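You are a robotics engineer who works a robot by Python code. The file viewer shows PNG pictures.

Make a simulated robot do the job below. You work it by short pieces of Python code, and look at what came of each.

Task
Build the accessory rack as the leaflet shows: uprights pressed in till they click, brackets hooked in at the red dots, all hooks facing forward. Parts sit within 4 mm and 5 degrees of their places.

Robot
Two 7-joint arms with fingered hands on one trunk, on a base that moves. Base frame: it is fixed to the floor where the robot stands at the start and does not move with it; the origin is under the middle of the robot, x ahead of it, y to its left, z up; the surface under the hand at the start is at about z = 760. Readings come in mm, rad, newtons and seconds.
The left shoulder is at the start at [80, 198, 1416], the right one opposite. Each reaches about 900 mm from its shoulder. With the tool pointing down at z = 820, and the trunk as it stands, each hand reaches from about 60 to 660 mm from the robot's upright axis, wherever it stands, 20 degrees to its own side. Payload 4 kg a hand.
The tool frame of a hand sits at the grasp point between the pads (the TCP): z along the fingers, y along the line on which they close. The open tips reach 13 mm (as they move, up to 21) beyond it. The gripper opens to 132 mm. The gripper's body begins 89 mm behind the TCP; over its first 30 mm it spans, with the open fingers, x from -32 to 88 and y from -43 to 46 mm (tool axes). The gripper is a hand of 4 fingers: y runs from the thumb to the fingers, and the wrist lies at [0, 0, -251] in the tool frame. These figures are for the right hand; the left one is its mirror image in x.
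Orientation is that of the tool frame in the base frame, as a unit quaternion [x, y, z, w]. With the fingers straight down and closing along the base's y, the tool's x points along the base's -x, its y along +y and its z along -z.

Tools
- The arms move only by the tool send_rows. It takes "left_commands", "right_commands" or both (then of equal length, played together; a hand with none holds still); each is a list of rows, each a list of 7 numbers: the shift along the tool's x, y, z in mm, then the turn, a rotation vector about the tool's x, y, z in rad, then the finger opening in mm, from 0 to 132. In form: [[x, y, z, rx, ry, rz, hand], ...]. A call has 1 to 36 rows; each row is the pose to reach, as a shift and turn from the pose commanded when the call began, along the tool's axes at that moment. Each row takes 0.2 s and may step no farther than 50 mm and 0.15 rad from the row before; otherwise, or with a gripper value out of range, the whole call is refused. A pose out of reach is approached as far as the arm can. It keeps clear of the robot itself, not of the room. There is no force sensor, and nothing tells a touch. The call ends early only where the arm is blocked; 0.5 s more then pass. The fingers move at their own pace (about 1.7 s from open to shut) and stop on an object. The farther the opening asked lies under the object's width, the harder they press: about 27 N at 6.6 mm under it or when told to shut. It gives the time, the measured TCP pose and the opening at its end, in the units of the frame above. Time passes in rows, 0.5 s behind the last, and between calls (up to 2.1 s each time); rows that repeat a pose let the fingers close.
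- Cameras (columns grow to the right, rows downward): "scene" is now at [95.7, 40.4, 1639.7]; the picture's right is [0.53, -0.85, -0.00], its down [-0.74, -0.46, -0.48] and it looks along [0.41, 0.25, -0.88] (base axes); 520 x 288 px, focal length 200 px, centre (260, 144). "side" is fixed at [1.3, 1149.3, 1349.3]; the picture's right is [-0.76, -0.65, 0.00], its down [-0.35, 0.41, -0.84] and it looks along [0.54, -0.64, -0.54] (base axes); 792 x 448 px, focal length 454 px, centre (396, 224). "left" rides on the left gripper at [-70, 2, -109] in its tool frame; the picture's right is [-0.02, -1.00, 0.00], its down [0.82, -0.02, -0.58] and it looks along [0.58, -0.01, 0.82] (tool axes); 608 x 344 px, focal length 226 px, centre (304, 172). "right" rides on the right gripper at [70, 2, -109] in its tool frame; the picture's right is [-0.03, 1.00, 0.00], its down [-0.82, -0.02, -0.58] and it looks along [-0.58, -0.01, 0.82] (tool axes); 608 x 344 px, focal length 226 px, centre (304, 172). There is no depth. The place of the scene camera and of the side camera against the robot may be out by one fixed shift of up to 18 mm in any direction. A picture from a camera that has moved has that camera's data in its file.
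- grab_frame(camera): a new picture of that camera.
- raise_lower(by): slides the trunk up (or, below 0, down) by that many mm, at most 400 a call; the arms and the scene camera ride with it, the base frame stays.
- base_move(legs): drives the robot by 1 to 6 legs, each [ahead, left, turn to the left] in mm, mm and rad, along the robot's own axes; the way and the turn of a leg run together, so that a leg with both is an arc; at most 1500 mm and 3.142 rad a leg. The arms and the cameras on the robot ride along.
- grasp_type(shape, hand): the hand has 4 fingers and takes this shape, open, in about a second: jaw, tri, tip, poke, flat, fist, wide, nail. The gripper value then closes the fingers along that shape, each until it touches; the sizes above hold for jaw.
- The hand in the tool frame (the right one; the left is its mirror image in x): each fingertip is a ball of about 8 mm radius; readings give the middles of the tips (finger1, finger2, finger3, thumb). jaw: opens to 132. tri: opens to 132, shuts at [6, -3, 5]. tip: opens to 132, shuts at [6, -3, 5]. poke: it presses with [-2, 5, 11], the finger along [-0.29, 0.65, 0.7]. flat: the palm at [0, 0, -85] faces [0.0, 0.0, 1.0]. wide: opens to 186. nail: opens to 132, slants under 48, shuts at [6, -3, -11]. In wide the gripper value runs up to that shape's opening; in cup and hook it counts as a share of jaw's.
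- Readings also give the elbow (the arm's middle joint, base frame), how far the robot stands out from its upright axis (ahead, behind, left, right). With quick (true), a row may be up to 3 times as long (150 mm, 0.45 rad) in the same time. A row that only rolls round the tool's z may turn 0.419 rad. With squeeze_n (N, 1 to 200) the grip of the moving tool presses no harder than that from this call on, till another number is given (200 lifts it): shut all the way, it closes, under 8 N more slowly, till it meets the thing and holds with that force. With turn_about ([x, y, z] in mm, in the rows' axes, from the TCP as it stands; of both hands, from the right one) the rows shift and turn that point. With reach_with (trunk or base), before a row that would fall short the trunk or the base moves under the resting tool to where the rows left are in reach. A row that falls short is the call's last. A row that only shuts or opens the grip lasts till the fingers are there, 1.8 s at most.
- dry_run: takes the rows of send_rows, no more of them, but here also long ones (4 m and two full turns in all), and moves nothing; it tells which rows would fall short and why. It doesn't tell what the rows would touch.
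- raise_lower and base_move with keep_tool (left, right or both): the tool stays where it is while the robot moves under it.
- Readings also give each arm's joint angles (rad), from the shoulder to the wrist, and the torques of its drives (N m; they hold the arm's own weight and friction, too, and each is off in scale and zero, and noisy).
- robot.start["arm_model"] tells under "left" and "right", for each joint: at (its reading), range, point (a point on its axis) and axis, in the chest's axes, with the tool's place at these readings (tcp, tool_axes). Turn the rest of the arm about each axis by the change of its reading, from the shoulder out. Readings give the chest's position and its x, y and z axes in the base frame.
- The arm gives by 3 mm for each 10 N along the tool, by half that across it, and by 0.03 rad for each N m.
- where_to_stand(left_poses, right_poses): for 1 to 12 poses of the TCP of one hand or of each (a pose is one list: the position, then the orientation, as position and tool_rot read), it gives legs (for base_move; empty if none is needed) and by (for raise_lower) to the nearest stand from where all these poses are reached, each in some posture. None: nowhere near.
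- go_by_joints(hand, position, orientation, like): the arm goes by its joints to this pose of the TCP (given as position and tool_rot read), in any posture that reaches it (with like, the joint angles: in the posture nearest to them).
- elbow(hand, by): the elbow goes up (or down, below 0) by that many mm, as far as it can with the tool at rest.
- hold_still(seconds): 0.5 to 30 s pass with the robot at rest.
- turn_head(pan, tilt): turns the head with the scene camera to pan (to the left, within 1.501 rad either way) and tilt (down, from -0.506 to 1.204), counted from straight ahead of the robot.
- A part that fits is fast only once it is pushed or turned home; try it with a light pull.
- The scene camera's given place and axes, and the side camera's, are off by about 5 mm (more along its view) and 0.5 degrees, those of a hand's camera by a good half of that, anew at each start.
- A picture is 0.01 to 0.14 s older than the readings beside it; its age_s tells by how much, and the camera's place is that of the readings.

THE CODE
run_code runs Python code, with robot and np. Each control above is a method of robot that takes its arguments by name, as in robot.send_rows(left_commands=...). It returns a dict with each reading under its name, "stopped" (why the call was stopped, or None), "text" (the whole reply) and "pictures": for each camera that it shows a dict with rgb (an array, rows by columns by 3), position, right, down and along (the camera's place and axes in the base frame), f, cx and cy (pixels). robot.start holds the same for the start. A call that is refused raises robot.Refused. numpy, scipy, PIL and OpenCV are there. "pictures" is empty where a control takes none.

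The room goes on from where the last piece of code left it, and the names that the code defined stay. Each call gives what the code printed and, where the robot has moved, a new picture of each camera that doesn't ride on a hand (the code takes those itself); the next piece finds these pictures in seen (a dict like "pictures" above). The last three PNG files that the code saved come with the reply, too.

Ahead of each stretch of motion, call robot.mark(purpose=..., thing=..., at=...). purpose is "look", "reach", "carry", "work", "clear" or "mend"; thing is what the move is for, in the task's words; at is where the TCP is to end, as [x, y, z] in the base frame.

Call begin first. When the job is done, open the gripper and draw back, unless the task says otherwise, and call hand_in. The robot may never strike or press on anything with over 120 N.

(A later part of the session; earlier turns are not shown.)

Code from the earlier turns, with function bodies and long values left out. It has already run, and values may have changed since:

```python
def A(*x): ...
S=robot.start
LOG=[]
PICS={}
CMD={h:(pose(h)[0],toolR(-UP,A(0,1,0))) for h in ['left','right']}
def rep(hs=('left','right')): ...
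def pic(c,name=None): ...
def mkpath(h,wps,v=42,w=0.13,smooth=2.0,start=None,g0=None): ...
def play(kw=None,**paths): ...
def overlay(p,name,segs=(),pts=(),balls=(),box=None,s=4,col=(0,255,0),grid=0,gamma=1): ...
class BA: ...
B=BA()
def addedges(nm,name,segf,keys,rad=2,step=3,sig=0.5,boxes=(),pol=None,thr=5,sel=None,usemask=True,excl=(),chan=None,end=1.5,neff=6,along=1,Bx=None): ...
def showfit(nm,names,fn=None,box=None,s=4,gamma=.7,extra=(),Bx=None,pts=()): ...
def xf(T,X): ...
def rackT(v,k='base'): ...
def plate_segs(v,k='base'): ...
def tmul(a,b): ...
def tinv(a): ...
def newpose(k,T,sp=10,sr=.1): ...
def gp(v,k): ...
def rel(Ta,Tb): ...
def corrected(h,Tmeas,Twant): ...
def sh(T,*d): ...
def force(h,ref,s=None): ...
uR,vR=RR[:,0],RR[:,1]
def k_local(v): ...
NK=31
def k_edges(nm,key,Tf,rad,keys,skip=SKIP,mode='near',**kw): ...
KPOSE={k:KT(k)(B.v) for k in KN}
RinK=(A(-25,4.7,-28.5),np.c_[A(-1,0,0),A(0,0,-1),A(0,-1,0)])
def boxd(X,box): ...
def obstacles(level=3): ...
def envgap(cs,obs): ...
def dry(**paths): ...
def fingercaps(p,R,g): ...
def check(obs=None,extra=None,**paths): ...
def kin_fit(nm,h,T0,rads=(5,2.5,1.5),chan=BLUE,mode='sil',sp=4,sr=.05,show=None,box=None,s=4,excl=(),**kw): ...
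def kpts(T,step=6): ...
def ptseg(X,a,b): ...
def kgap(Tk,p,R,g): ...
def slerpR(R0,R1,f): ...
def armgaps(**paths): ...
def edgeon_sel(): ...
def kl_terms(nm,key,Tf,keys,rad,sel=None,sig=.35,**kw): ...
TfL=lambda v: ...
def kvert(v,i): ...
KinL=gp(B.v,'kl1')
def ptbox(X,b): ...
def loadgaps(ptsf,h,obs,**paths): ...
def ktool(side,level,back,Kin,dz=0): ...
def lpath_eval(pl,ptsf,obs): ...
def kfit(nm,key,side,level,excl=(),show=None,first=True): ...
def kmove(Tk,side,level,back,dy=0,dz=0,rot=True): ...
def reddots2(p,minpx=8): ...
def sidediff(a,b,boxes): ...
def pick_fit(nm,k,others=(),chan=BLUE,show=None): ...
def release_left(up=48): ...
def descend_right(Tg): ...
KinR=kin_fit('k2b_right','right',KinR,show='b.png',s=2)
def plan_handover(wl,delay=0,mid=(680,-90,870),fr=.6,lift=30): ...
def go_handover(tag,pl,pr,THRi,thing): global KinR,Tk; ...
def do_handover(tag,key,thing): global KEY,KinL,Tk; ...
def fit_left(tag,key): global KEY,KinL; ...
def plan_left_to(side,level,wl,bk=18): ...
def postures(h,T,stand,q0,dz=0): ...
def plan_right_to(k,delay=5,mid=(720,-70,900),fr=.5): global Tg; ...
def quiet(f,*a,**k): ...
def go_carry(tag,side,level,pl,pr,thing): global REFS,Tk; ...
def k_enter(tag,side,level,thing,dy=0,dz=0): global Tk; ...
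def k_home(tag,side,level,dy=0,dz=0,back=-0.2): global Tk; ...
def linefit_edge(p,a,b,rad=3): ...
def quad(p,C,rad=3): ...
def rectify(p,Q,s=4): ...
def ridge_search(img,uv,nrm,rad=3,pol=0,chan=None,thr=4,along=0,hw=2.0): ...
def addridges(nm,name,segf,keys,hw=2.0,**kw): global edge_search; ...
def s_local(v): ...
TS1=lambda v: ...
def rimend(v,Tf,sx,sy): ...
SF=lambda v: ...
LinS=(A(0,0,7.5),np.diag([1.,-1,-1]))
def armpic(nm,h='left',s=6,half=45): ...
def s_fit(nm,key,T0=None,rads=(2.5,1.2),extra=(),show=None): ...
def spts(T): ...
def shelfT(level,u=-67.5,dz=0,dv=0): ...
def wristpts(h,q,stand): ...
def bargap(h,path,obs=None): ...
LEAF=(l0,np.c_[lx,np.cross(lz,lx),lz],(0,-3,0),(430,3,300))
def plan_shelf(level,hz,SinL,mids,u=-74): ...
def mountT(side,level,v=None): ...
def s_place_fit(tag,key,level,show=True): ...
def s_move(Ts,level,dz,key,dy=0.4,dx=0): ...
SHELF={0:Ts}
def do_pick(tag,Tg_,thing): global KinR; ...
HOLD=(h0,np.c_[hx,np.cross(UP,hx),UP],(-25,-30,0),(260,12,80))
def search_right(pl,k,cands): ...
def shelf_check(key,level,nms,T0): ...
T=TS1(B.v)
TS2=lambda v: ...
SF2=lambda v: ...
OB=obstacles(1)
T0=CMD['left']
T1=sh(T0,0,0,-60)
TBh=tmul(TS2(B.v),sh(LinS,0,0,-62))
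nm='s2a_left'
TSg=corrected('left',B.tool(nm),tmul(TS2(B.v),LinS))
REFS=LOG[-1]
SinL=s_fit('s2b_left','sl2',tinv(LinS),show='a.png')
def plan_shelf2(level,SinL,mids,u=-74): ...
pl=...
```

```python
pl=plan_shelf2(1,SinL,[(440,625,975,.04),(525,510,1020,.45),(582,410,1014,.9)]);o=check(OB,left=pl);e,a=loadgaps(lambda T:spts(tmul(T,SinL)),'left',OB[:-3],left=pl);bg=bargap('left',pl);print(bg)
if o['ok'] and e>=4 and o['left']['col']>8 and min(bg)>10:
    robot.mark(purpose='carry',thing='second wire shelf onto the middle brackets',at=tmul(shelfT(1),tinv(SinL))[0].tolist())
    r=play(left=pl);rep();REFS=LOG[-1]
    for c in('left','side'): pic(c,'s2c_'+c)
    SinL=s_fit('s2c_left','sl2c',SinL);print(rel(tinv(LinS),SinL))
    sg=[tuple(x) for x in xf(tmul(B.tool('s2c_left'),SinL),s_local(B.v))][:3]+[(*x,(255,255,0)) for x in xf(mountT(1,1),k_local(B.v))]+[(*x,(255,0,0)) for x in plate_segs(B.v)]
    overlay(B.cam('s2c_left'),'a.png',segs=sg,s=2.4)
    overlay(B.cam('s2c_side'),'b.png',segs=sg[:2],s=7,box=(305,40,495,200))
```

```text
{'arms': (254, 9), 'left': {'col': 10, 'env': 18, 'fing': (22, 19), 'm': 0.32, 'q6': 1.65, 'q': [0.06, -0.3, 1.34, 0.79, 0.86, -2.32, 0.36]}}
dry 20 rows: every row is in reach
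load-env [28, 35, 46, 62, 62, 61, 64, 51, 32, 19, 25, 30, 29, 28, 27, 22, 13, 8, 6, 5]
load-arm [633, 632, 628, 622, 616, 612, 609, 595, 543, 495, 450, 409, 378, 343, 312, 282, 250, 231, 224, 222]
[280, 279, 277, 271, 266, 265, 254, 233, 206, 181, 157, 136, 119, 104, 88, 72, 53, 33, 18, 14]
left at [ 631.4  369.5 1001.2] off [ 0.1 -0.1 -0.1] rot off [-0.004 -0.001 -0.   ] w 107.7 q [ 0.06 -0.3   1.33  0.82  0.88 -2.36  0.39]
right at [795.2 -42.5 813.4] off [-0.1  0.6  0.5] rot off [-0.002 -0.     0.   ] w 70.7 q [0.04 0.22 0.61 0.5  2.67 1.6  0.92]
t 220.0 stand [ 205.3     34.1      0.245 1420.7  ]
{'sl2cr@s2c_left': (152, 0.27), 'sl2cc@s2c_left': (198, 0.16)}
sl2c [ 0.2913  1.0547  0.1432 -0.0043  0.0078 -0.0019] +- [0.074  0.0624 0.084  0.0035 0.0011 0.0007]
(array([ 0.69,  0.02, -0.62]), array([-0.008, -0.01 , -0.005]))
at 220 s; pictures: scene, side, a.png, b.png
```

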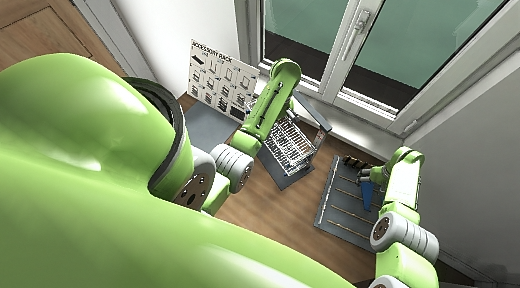

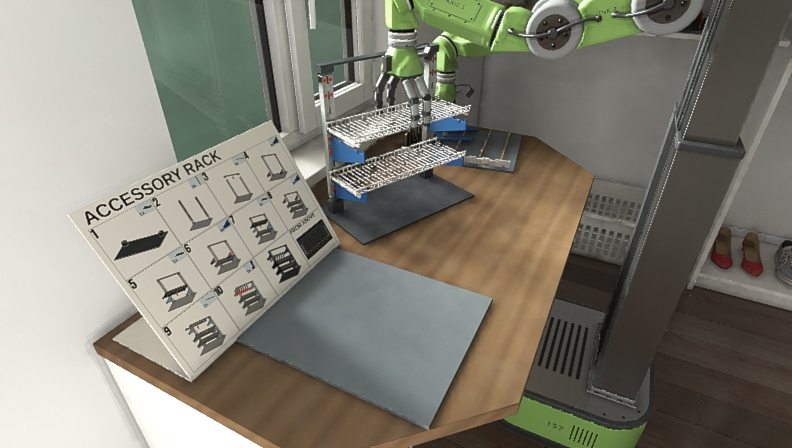

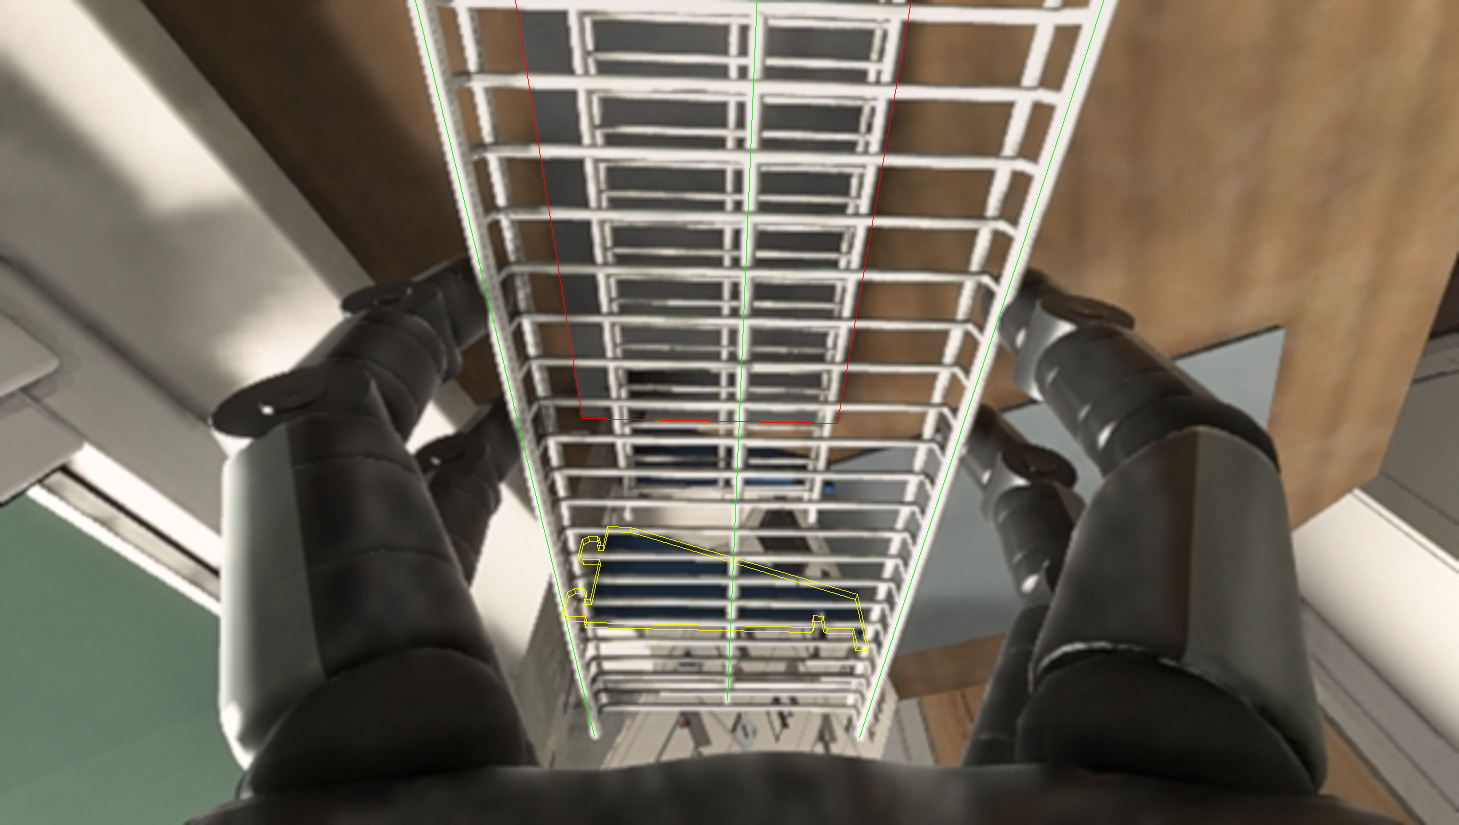

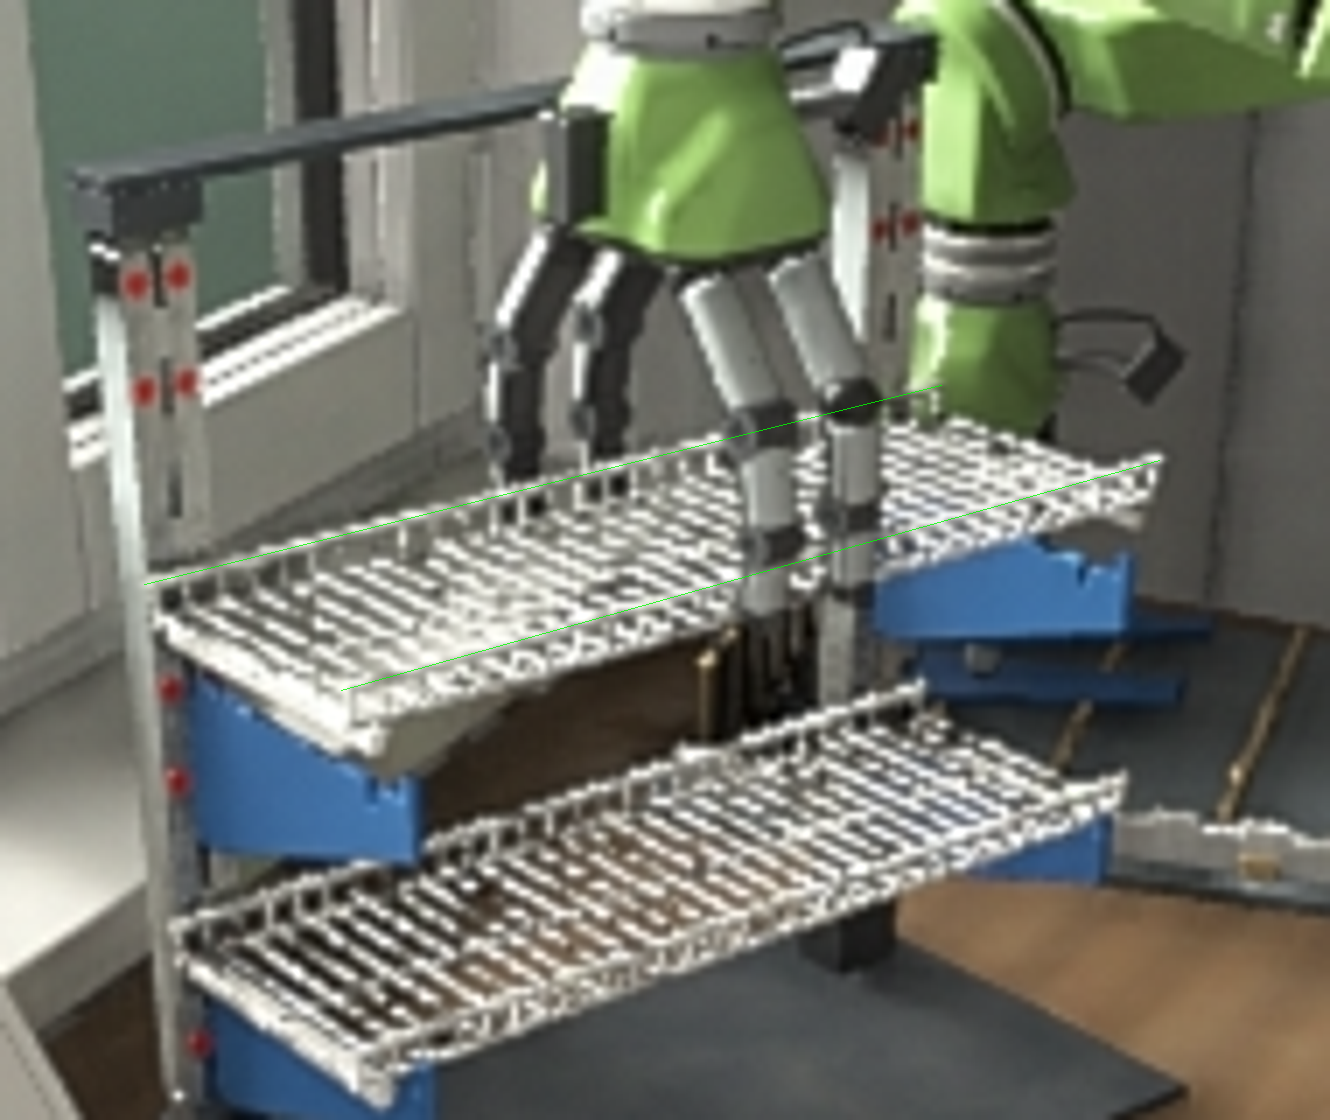

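```python
BACK=int(np.argmax([(s_[0]+s_[1])@uR for s_ in plate_segs(B.v)]))
def s_place_fit2(tag,key,level,show=True):
    nl=tag+'_left';ns=tag+'_side';Tf=lambda v:tmul(B.tool(nl,v),gp(v,key));B.add('d_'+nl,np.zeros(6),[.9]*3+[.003]*3);F0=lambda v:xf(gp(v,'SH0'),s_local(v))
    for rad in (2.2,1.2):
        addedges(nl,'plate',lambda v:plate_segs(v),['base','bdim'],rad=rad,step=2,sig=.5,thr=4,sel=[BACK],chan=(1,0,-1),along=.5,neff=8)
        k_edges(nl,'brk',lambda v:mountT(1,level,v),rad,[],skip=tuple(i for i in range(NK) if i not in(9,10,11,12,21)),mode='sil',step=1.5,along=0,sig=.8)
        addridges(nl,'SH0r',F0,['SH0','sdim'],hw=3,rad=rad,sel=[0,1],sig=.6,thr=15,step=3,neff=8)
        addridges(nl,'SH0c',F0,['SH0','sdim'],hw=1.6,rad=rad*.8,sel=list(range(3,32)),sig=.7,thr=20,step=8,neff=1)
        addridges(ns,key+'r',lambda v:xf(Tf(v),s_local(v)),[key,'sdim','d_'+nl],hw=1.6,rad=rad,sel=[0,1],sig=.5,thr=15,step=3,neff=8)
        B.solve(free=['d_'+nl,key],verbose=False,iters=6)
    print({t[0]:(len(t[2](B.v)),round(float(np.sqrt(np.mean(t[2](B.v)**2))),2)) for t in B.terms if tag+'_' in t[0]});B.pr('d_'+nl)
    Ts=Tf(B.v);print('shelf in its place frame (x=left, y=to the front)',rel(shelfT(level),Ts))
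    if show: showfit(nl,['plate','brk','SH0r','SH0c'],'a.png',s=4,box=(190,0,420,310))
    return Ts
Ts=s_place_fit2('s2c','sl2c',1)
E=rel(shelfT(1),Ts)
if abs(E[0][0])<3 and abs(E[0][1]-6)<3:
    T1=s_move(Ts,1,12,'sl2c',dy=.6);T2=s_move(Ts,1,3,'sl2c',dy=.6)
    pl=mkpath('left',[dict(p=T1[0],R=T1[1],v=7),dict(p=T2[0],v=5)],smooth=1.2);print(bargap('left',pl),[round(envgap(fingercaps(*x),OB[2:3])) for x in pl])
    r=play(left=pl);rep(('left',));print(force('left',REFS))
    for c in('left','side'): pic(c,'s2d_'+c)
    SinL=s_fit('s2d_left','sl2d',gp(B.v,'sl2c'));Ts=s_place_fit2('s2d','sl2d',1)
    overlay(B.cam('s2d_side'),'b.png',s=7,box=(305,40,495,200))
```

```text
{'sl2cr@s2c_left': (152, 0.28), 'sl2cc@s2c_left': (198, 0.16), 'plate@s2c_left': (56, 0.16), 'brk@s2c_left': (37, 0.43), 'SH0r@s2c_left': (82, 0.17), 'SH0c@s2c_left': (117, 0.21), 'sl2cr@s2c_side': (41, 0.39)}
d_s2c_left [ 0.9781 -0.0953  0.0252  0.0012  0.0031  0.0001] +- [0.2662 0.3312 0.2566 0.002  0.0015 0.0016]
shelf in its place frame (x=left, y=to the front) (array([ 0.48,  4.18, 22.15]), array([ 0.   , -0.005,  0.002]))
[13, 11, 10, 10, 10] [22, 24, 26, 30, 31]
left at [633.7 369.7 981.4] off [-1.   1.3 -0.8] rot off [ 0.002 -0.002  0.002] w 107.7 q [ 0.06 -0.28  1.27  0.83  0.84 -2.29  0.34]
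t 221.4 stand [ 205.3     34.1      0.245 1420.7  ]
[-2.1 -0.6  1.8]
{'sl2dr@s2d_left': (164, 0.55), 'sl2dc@s2d_left': (206, 0.19)}
sl2d [-0.1622  0.1279  0.0378  0.0066 -0.0015 -0.0029] +- [0.0736 0.0654 0.0842 0.0035 0.0011 0.0008]
{'sl2dr@s2d_left': (164, 0.54), 'sl2dc@s2d_left': (206, 0.19), 'plate@s2d_left': (62, 0.17), 'brk@s2d_left': (32, 0.66), 'SH0r@s2d_left': (110, 0.13), 'SH0c@s2d_left': (130, 0.19), 'sl2dr@s2d_side': (43, 0.45)}
d_s2d_left [ 0.7743 -0.2246  1.0716  0.0001  0.0022 -0.0004] +- [0.2265 0.2739 0.2547 0.002  0.0015 0.0014]
shelf in its place frame (x=left, y=to the front) (array([0.69, 1.89, 3.25]), array([ 0.006, -0.003,  0.005]))
at 221 s; pictures: scene, side, a.png, b.png
```

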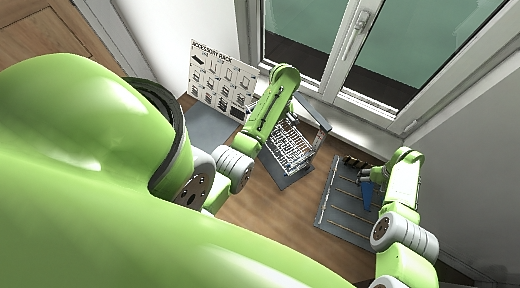

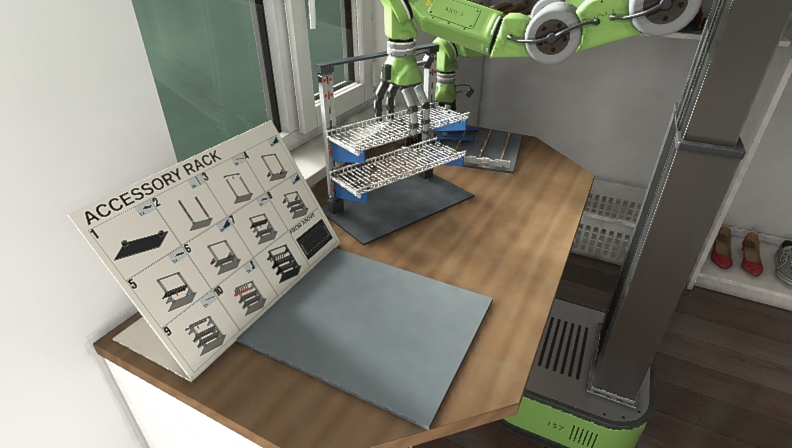

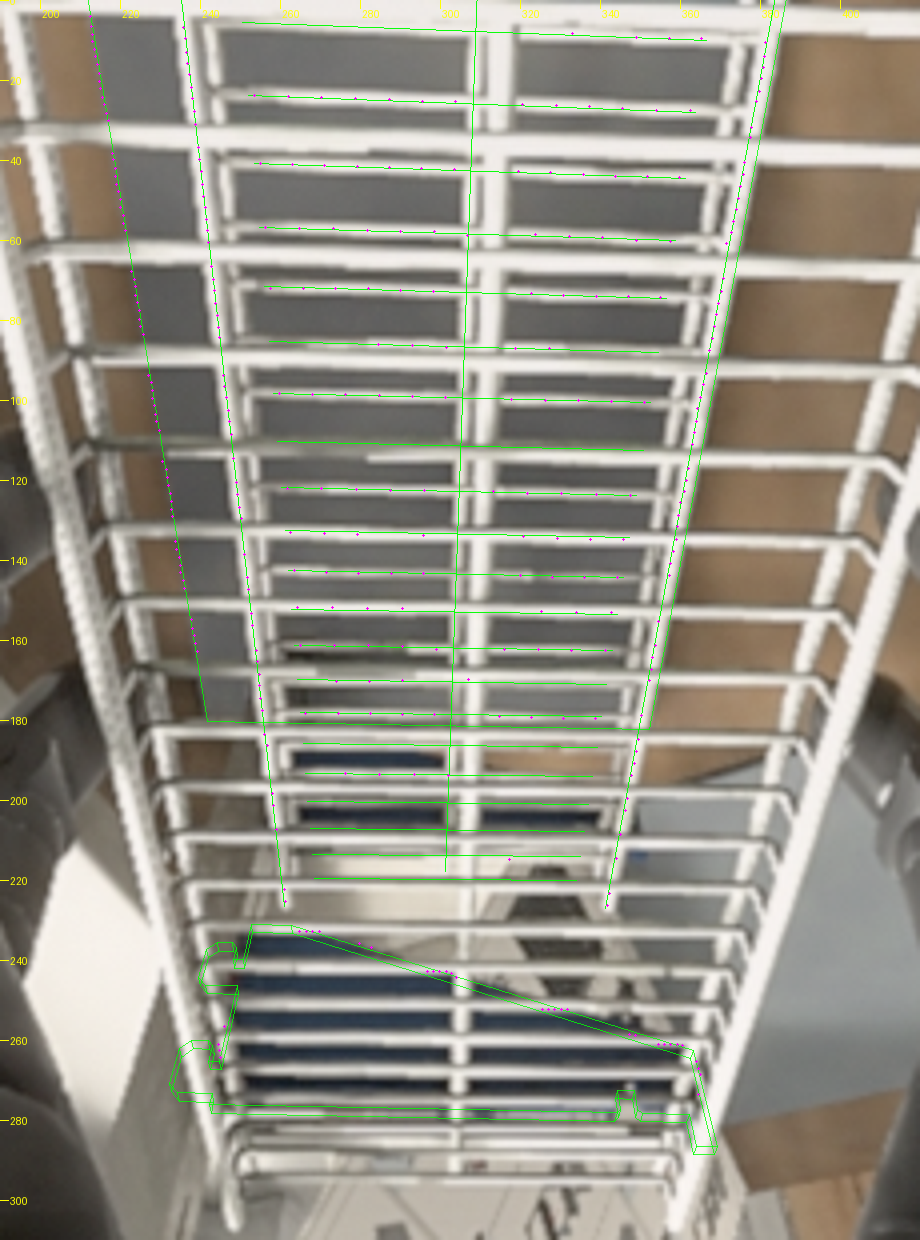

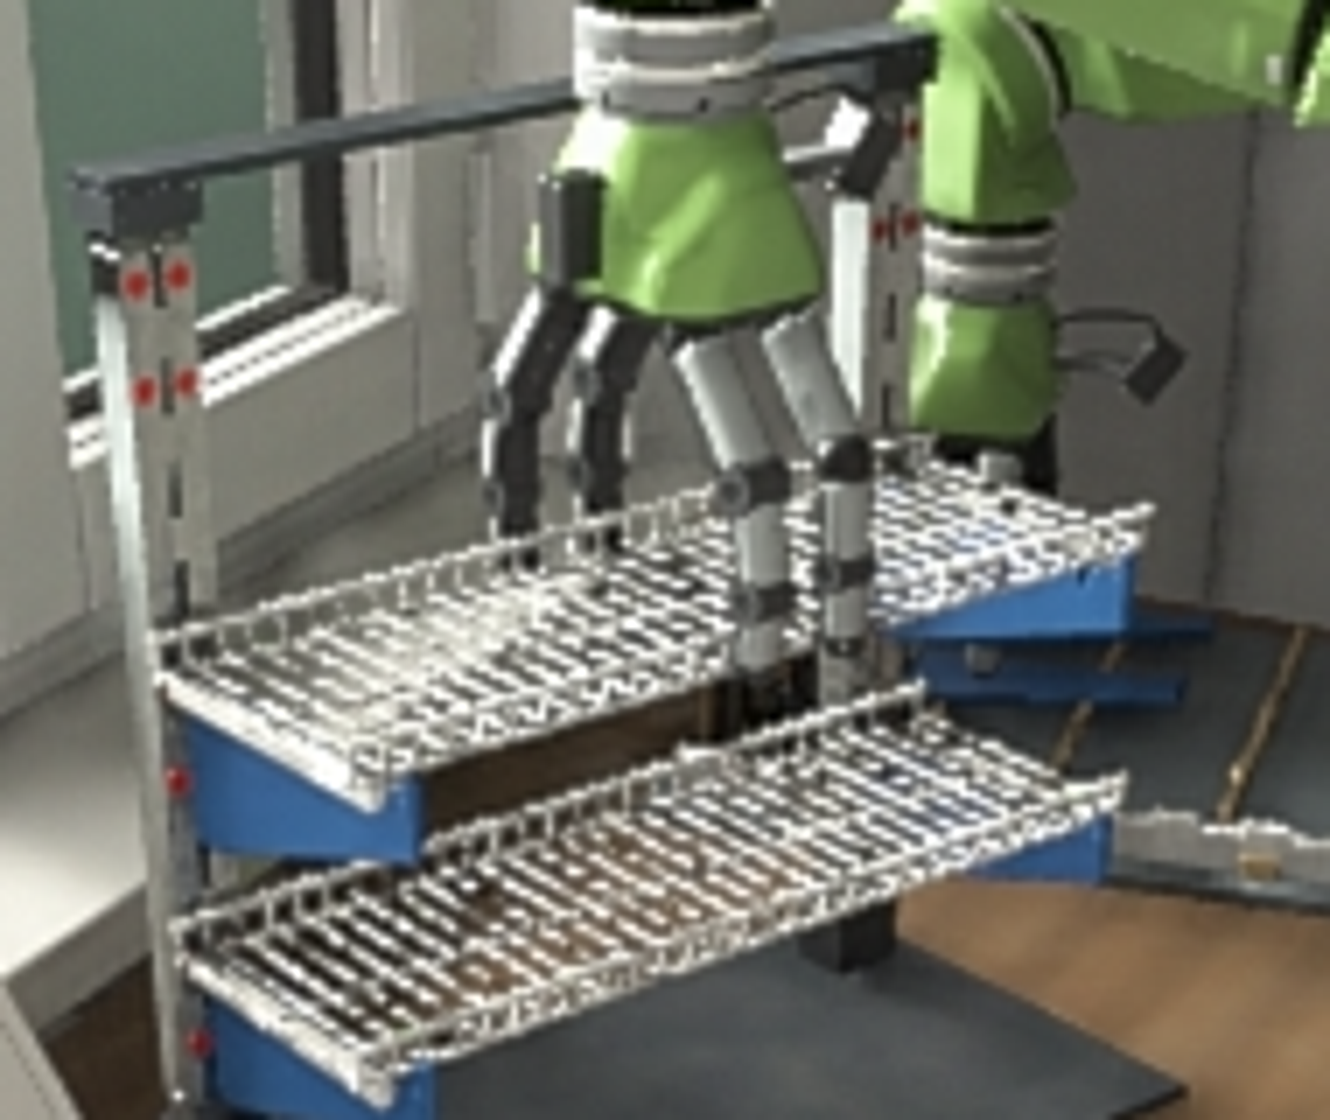

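```python
T2=s_move(Ts,1,-1.6,'sl2d',dy=.6)
pl=[(CMD['left'][0]*.45+T2[0]*.55,T2[1],60),(*T2,60)]
r=play(left=pl);rep(('left',));print(force('left',REFS))
for c in('left','side'): pic(c,'s2e_'+c)
SinL=s_fit('s2e_left','sl2e',gp(B.v,'sl2d'));Ts=s_place_fit2('s2e','sl2e',1,show=False)
overlay(B.cam('s2e_side'),'b.png',s=7,box=(305,40,495,200))
```

```text
left at [635.6 367.6 978.2] off [-0.2  0.   0.9] rot off [ 0.001 -0.005 -0.005] w 107.7 q [ 0.06 -0.28  1.25  0.83  0.83 -2.27  0.32]
t 222.3 stand [ 204.9     34.       0.245 1420.7  ]
[-2.3 -1.2  5.2]
{'sl2er@s2e_left': (165, 0.29), 'sl2ec@s2e_left': (206, 0.15)}
sl2e [ 0.0328 -0.033  -0.0442 -0.0036 -0.0002 -0.0001] +- [0.0732 0.06   0.0821 0.0032 0.001  0.0008]
{'sl2er@s2e_left': (165, 0.29), 'sl2ec@s2e_left': (206, 0.15), 'plate@s2e_left': (60, 0.19), 'brk@s2e_left': (45, 0.51), 'SH0r@s2e_left': (112, 0.14), 'SH0c@s2e_left': (133, 0.19), 'sl2er@s2e_side': (46, 0.4)}
d_s2e_left [0.9421 0.0869 0.3438 0.0004 0.0032 0.0012] +- [0.208  0.272  0.2485 0.0018 0.0014 0.0012]
shelf in its place frame (x=left, y=to the front) (array([-0.83,  0.08, -0.51]), array([-0.005,  0.001, -0.004]))
at 222 s; pictures: scene, side, b.png
```

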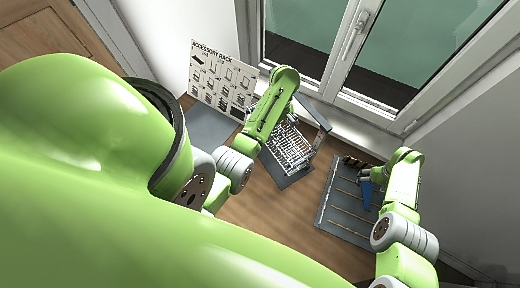

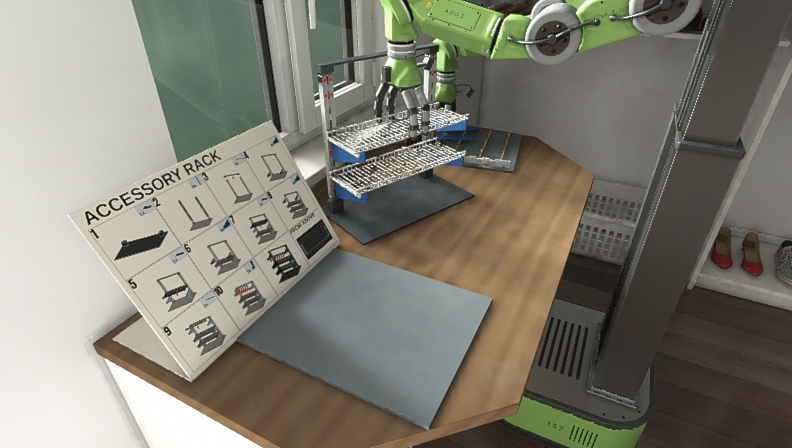

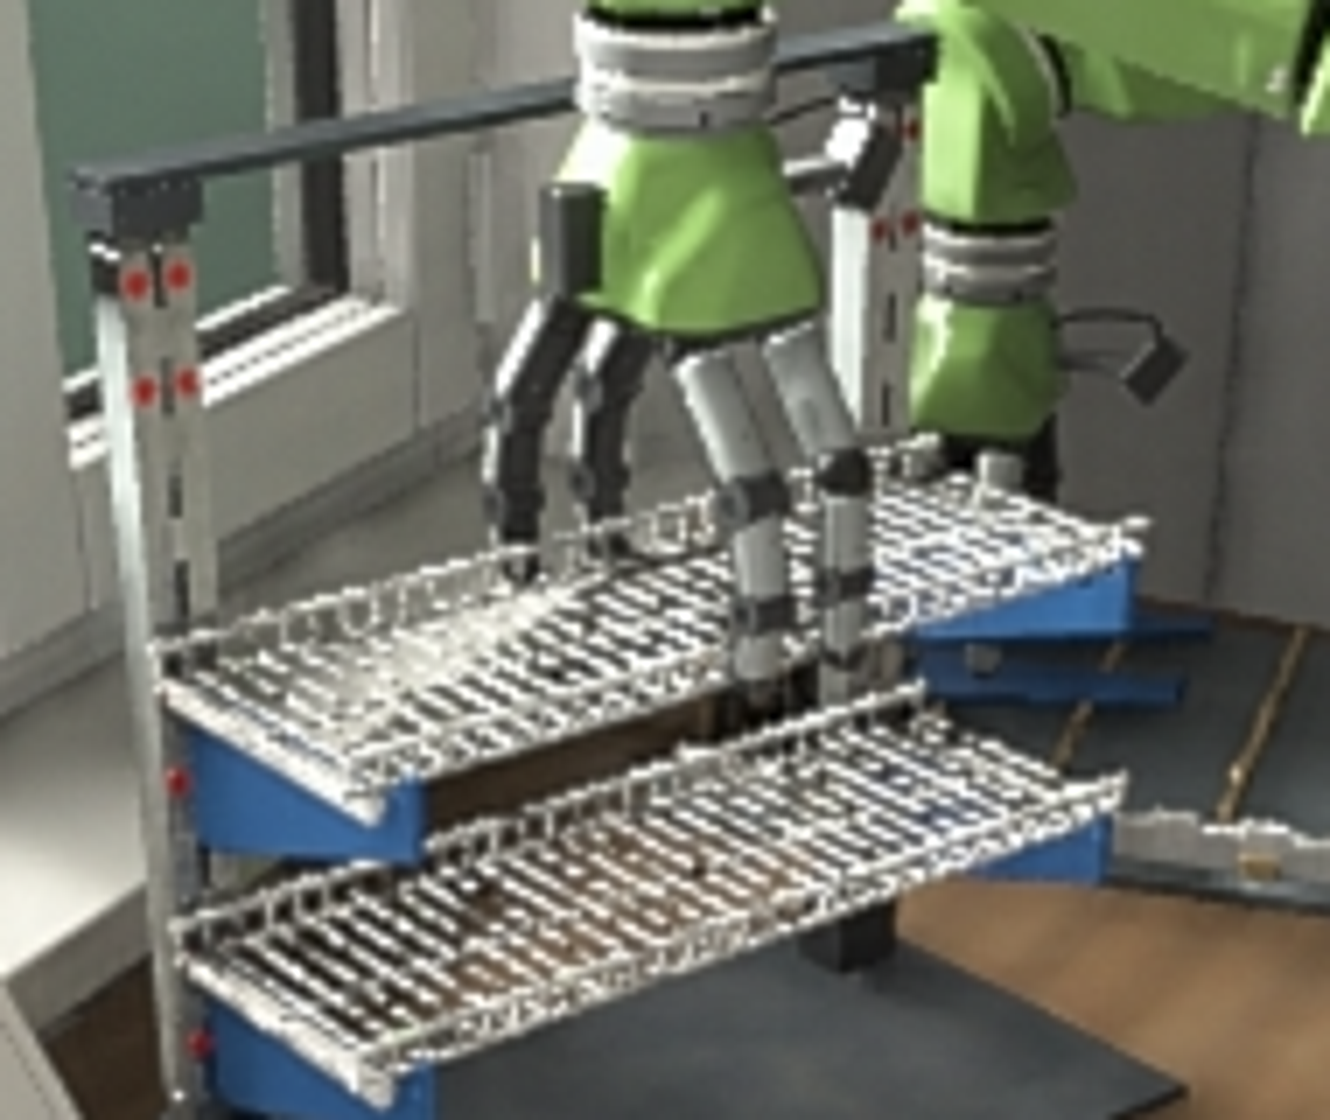

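```python
SHELF[1]=Ts
pic('right','k5a_right');Tg=tmul(KPOSE['farM'],RinK)
Tg2=pick_fit('k5a_right','farM',show='a.png');print(rel(Tg,Tg2))
T0=CMD['left'];T1=(T0[0]+A(0,0,28)-2.5*uR,T0[1])
pl=[(*T0,130)]+mkpath('left',[dict(p=T1[0],R=T1[1],v=14)],smooth=1.2,g0=130);print(bargap('left',pl),[round(envgap(fingercaps(*x),OB[2:3])) for x in pl])
robot.mark(purpose='clear',thing='second wire shelf, set down',at=T1[0].tolist())
r=play(left=pl)
for c in('left','side'): pic(c,'s2f_'+c)
B.usepic('s2f_left');SinL=s_fit('s2f_left','sl2f',tmul(tinv(B.tool('s2f_left')),Ts));Ts=s_place_fit2('s2f','sl2f',1,show=False);SHELF[1]=Ts
if np.linalg.norm(rel(Tg,Tg2)[0])<3.5:
    do_pick('k5',Tg2,'fifth bracket')
    OB=obstacles(0);OB.insert(3,LEAF);OB.insert(3,HOLD);OB.insert(3,(*rackT(B.v),(-135,-170,0),(0,170,215)))
    pl,pr,THRi,o,a=plan_handover([(590,365,1015,.05,120),(565,290,1050,.3,50),(562,170,1055,.6,26),(645,-30,1035,1)],delay=3,mid=(720,-90,880),lift=35);print(bargap('left',pl),[round(envgap(fingercaps(*x),OB[:4])) for x in pl])
```

```text
{'KfarM@k5a_right': (214, 0.26)}
d_k5a_right [-0.1644  0.5328  0.3305  0.0002 -0.0001 -0.0026] +- [0.209  0.1497 0.2368 0.0028 0.0028 0.0014]
KfarM [829.1429 -60.2126 777.7      0.3824] +- [0.055  0.0572 3.     0.0009]
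(array([-0.25, -1.05, -0.93]), array([-0.002,  0.001, -0.003]))
[10, 10, 11, 12, 13] [34, 31, 25, 20, 18]
{'sl2fr@s2f_left': (172, 0.22), 'sl2fc@s2f_left': (183, 0.21)}
sl2f [-0.1307 -1.0902  0.0027 -0.0076 -0.0007  0.0009] +- [0.0862 0.0638 0.1198 0.0044 0.0014 0.001 ]
{'sl2fr@s2f_left': (172, 0.23), 'sl2fc@s2f_left': (183, 0.21), 'plate@s2f_left': (57, 0.19), 'brk@s2f_left': (42, 0.52), 'SH0r@s2f_left': (68, 0.21), 'SH0c@s2f_left': (130, 0.2), 'sl2fr@s2f_side': (46, 0.46)}
d_s2f_left [0.8965 0.0778 0.2023 0.     0.002  0.0007] +- [0.2651 0.3245 0.27   0.0019 0.0015 0.0014]
shelf in its place frame (x=left, y=to the front) (array([-0.74,  0.35, -0.27]), array([-0.008,  0.002, -0.004]))
right at [796.4 -42.7 782.4] off [0.5 1.3 0.5] rot off [-0.001 -0.003 -0.003] w 52.4 q [0.04 0.32 0.47 0.45 2.72 1.47 0.97]
t 227.2 stand [ 204.8     34.       0.245 1420.7  ]
[[18.6, 27.4, 5.0], [-17.8, 37.3, 6.7], [-18.4, -36.2, 5.0], [17.7, -35.3, 4.9]]
k5b_right n 204 rms 0.28 d [ 1.2    0.542  1.681 -0.002  0.002  0.019] sd [0.212 0.068 0.234 0.005 0.007 0.002]
[-23.8   -27.958   6.381]
{'arms': (29, 20), 'left': {'col': 13, 'env': 17, 'fing': (9, 0), 'm': 0.24, 'q6': 2.18, 'q': [-0.96, 0.49, 0.71, 0.41, 0.54, -2.18, 1.19]}, 'right': {'col': 41, 'env': 47, 'fing': (33, 0), 'm': 0.15, 'q6': 1.26, 'q': [-0.9, -0.43, 0.61, 0.87, 1.0, 1.7, 1.56]}}
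dry 21 rows: every row is in reach
21 16 [277, 276, 273, 270, 261, 236, 207, 185, 171, 154, 128, 101, 80, 75, 65, 57, 57, 53, 40, 31, 29]
load-env [27, 28, 31, 40, 51, 64, 78, 93, 109, 122, 129, 134, 138, 143, 145, 139, 139, 139, 139, 139, 139]
load-arm [413, 406, 400, 401, 407, 408, 402, 397, 390, 371, 328, 270, 213, 159, 115, 93, 79, 64, 38, 21, 18]
[13, 13, 13, 22, 43, 55, 57, 60, 63, 64, 59, 56, 65, 84, 113, 145, 180, 209, 225, 232, 235] [9, 9, 9, 11, 17, 24, 31, 39, 46, 46, 41, 35, 44, 68, 98, 129, 162, 189, 202, 209, 211]
at 227 s; pictures: scene, side, a.png, b.png
```

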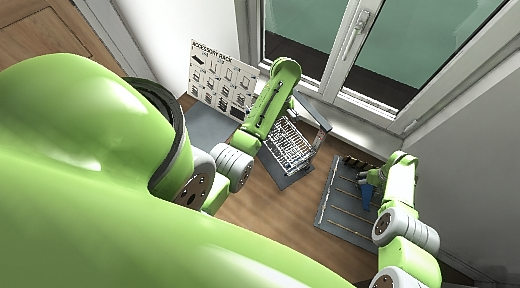

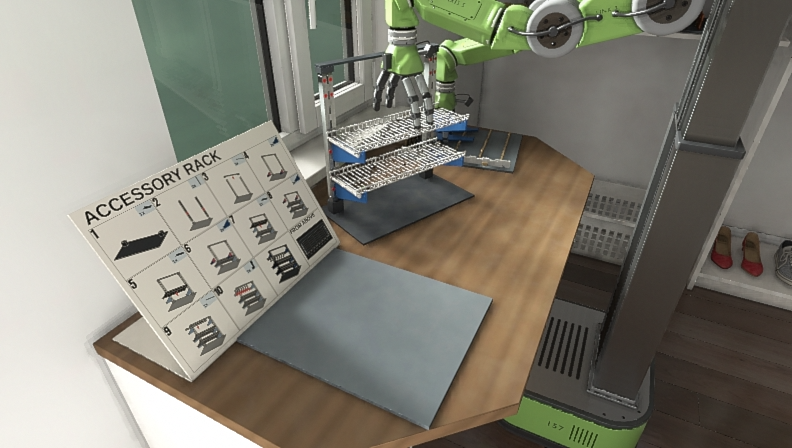

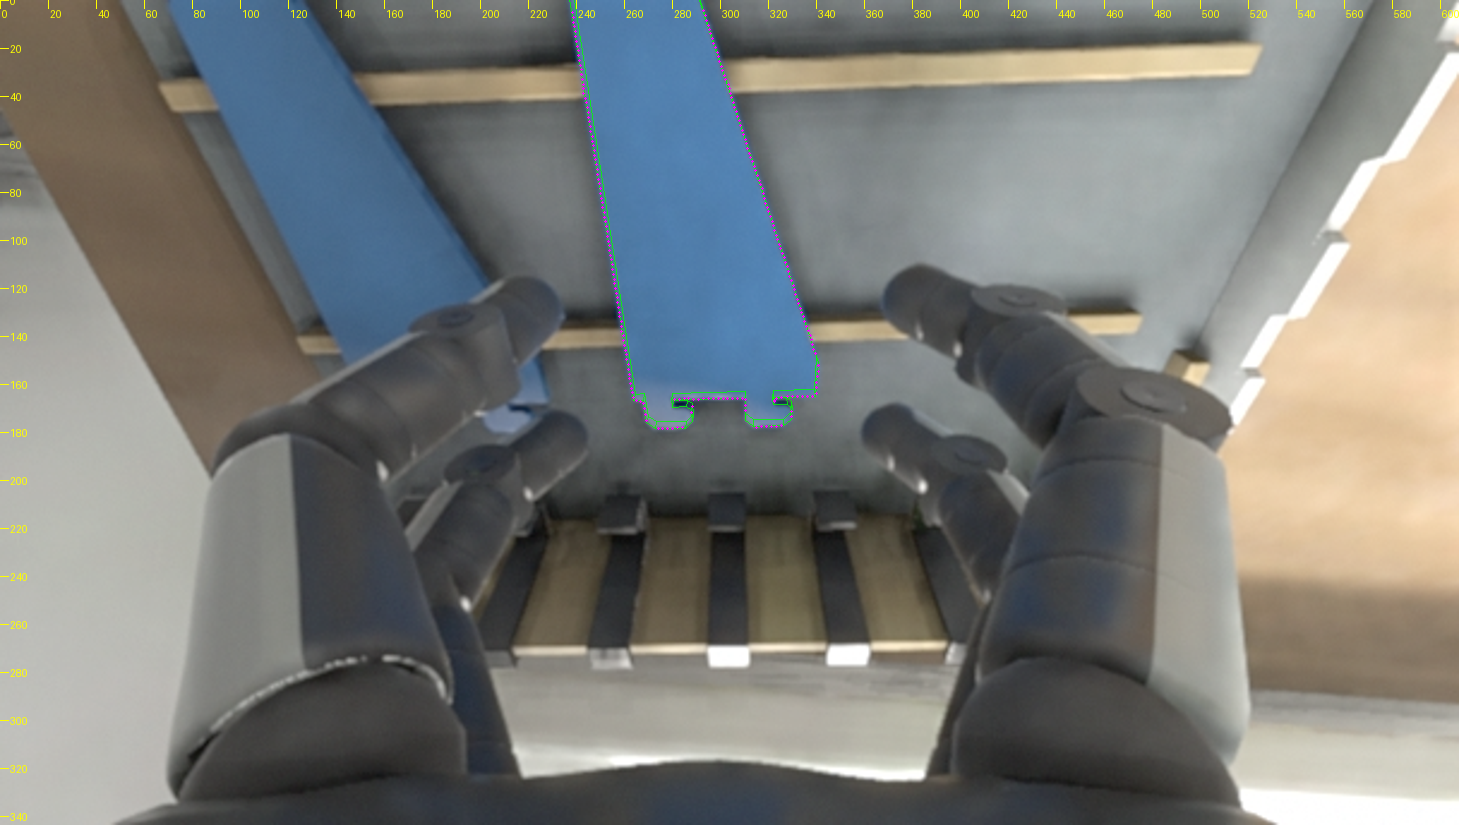

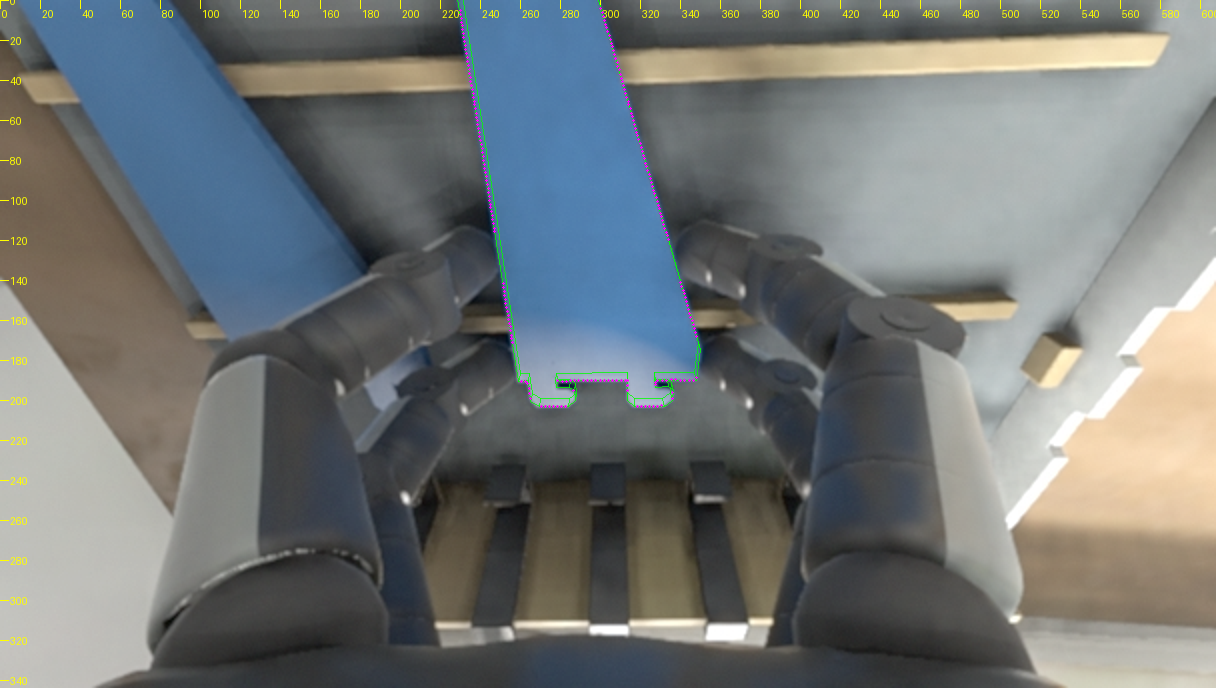

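```python
r=go_handover('k5',pl,pr,THRi,'fifth bracket')
if not r.get('stopped') and abs(KinR[0]-A(-24,-28.5,3.7)).max()<3.5:
    ok=do_handover('k5','kl5','fifth bracket');print(ok)
    if ok:
        for wl in [[(560,140,1075,.15),(615,360,1095,.6)],[(560,140,1075,.2),(605,350,1095,.65)]]:
            pl=plan_left_to(1,2,wl,bk=20);print(lpath_eval(pl,lambda T:kpts(tmul(T,KinL)),OB),bargap('left',pl));o=check(OB,left=pl)
        search_right(pl,'farR',[(7,(720,-90,890),.35),(7,(760,-100,890),.45)])
        o=check(OB,left=pl,right=plan_right_to('farR',7,(760,-100,890),.45))
```

```text
left at [659.9 -51.6 975.6] off [-1.3  1.3 -1.1] rot off [-0.003 -0.     0.003] w 26.0 q [-0.96  0.46  0.74  0.41  0.54 -2.17  1.18]
right at [671.3  16.  917.9] off [-0.4 -2.4  0.2] rot off [-0.     0.004 -0.002] w 47.6 q [-0.9  -0.45  0.69  0.78  1.    1.7   1.58]
t 232.4 stand [ 205.3     32.4      0.245 1422.   ]
[[18.5, 24.4, 5.0], [-17.9, 33.7, 5.3], [-17.2, -32.4, 5.0], [18.0, -31.7, 5.5]]
k5c_right n 168 rms 0.41 d [ 0.342 -0.713 -2.718  0.02  -0.028  0.012] sd [0.256 0.087 0.264 0.006 0.008 0.002]
[-23.458 -28.671   3.663]
d_k5c_left [-0.7937 -0.3803 -0.2699  0.0002 -0.0003  0.0007] +- [0.4468 0.4611 0.5109 0.0016 0.0017 0.0017]
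(array([-0.7 ,  2.04, -1.98]), array([-0.006,  0.013, -0.013]))
[[-17.9, 7.3, 5.1], [18.1, 6.5, 5.6], [18.5, -7.3, 5.1], [-18.7, -6.8, 4.4]]
left at [665.4 -41.1 936.8] off [ 1.   2.6 -1. ] rot off [-0.     0.004  0.001] w 0.0 q [-0.94  0.5   0.61  0.41  0.45 -2.04  1.12]
right at [642.5  25.  917.7] off [-0.2 -1.1 -1. ] rot off [-0.002  0.004  0.   ] w 70.8 q [-1.02 -0.46  0.7   0.79  1.    1.84  1.51]
t 237.3 stand [ 205.2     32.5      0.245 1422.   ]
{'kl5@k5e_right': (173, 0.56), 'kl5@k5e_left': (164, 0.73)}
kl5 [-1.161  -0.9832  0.6657  0.0136 -0.0102 -0.0069] +- [0.1513 0.1023 0.3452 0.0036 0.0019 0.0013]
d_k5e_left [-1.4299 -0.4182 -0.1681  0.0005 -0.0007  0.0012] +- [0.4515 0.4437 0.4493 0.0015 0.0017 0.0017]
(array([-0.95,  0.98, -0.94]), array([0.011, 0.01 , 0.01 ]))
True
([104, 102, 101, 99, 98, 98, 97, 95, 93, 87, 78, 66, 50, 32, 15, 21, 37, 55, 74, 90, 98, 100], [108, 133, 135, 123, 98, 70, 43, 37, 42, 46, 43, 30, 20, 11, 7, 7, 10, 15, 19, 18, 10, 6]) [225, 223, 219, 208, 185, 158, 136, 119, 104, 88, 76, 75, 79, 84, 90, 98, 107, 117, 127, 127, 121, 117]
{'arms': (14, 0), 'left': {'col': 15, 'env': 79, 'fing': (36, 11), 'm': 0.15, 'q6': 2.07, 'q': [0.51, 0.04, 0.95, 1.17, 1.39, -2.69, -1.28]}}
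dry 22 rows: every row is in reach
([104, 102, 101, 99, 98, 98, 97, 95, 92, 86, 75, 62, 45, 27, 8, 24, 46, 68, 88, 97, 99], [109, 135, 135, 122, 95, 67, 40, 34, 43, 46, 37, 27, 17, 10, 8, 11, 16, 21, 19, 11, 6]) [225, 223, 219, 207, 182, 155, 133, 118, 103, 89, 79, 81, 87, 92, 100, 108, 118, 127, 128, 121, 117]
{'arms': (14, 0), 'left': {'col': 8, 'env': 83, 'fing': (41, 10), 'm': 0.16, 'q6': 2.08, 'q': [0.51, 0.04, 0.96, 1.16, 1.38, -2.68, -1.29]}}
dry 21 rows: every row is in reach
7 (720, -90, 890) 0.35 rows 23 arms 49 load 40 m 0.15 col 28
7 (760, -100, 890) 0.45 rows 23 arms 49 load 40 m 0.15 col 29
{'arms': (14, 0), 'left': {'col': 8, 'env': 83, 'fing': (41, 10), 'm': 0.16, 'q6': 2.08, 'q': [0.51, 0.04, 0.96, 1.16, 1.38, -2.68, -1.29]}, 'right': {'col': 29, 'env': 64, 'fing': (30, 22), 'm': 0.15, 'q6': 1.21, 'q': [0.21, 0.38, 0.56, 0.3, 2.72, 1.47, 0.8]}}
dry 23 rows: every row is in reach
at 237 s; pictures: scene, side, b.png, a.png
```

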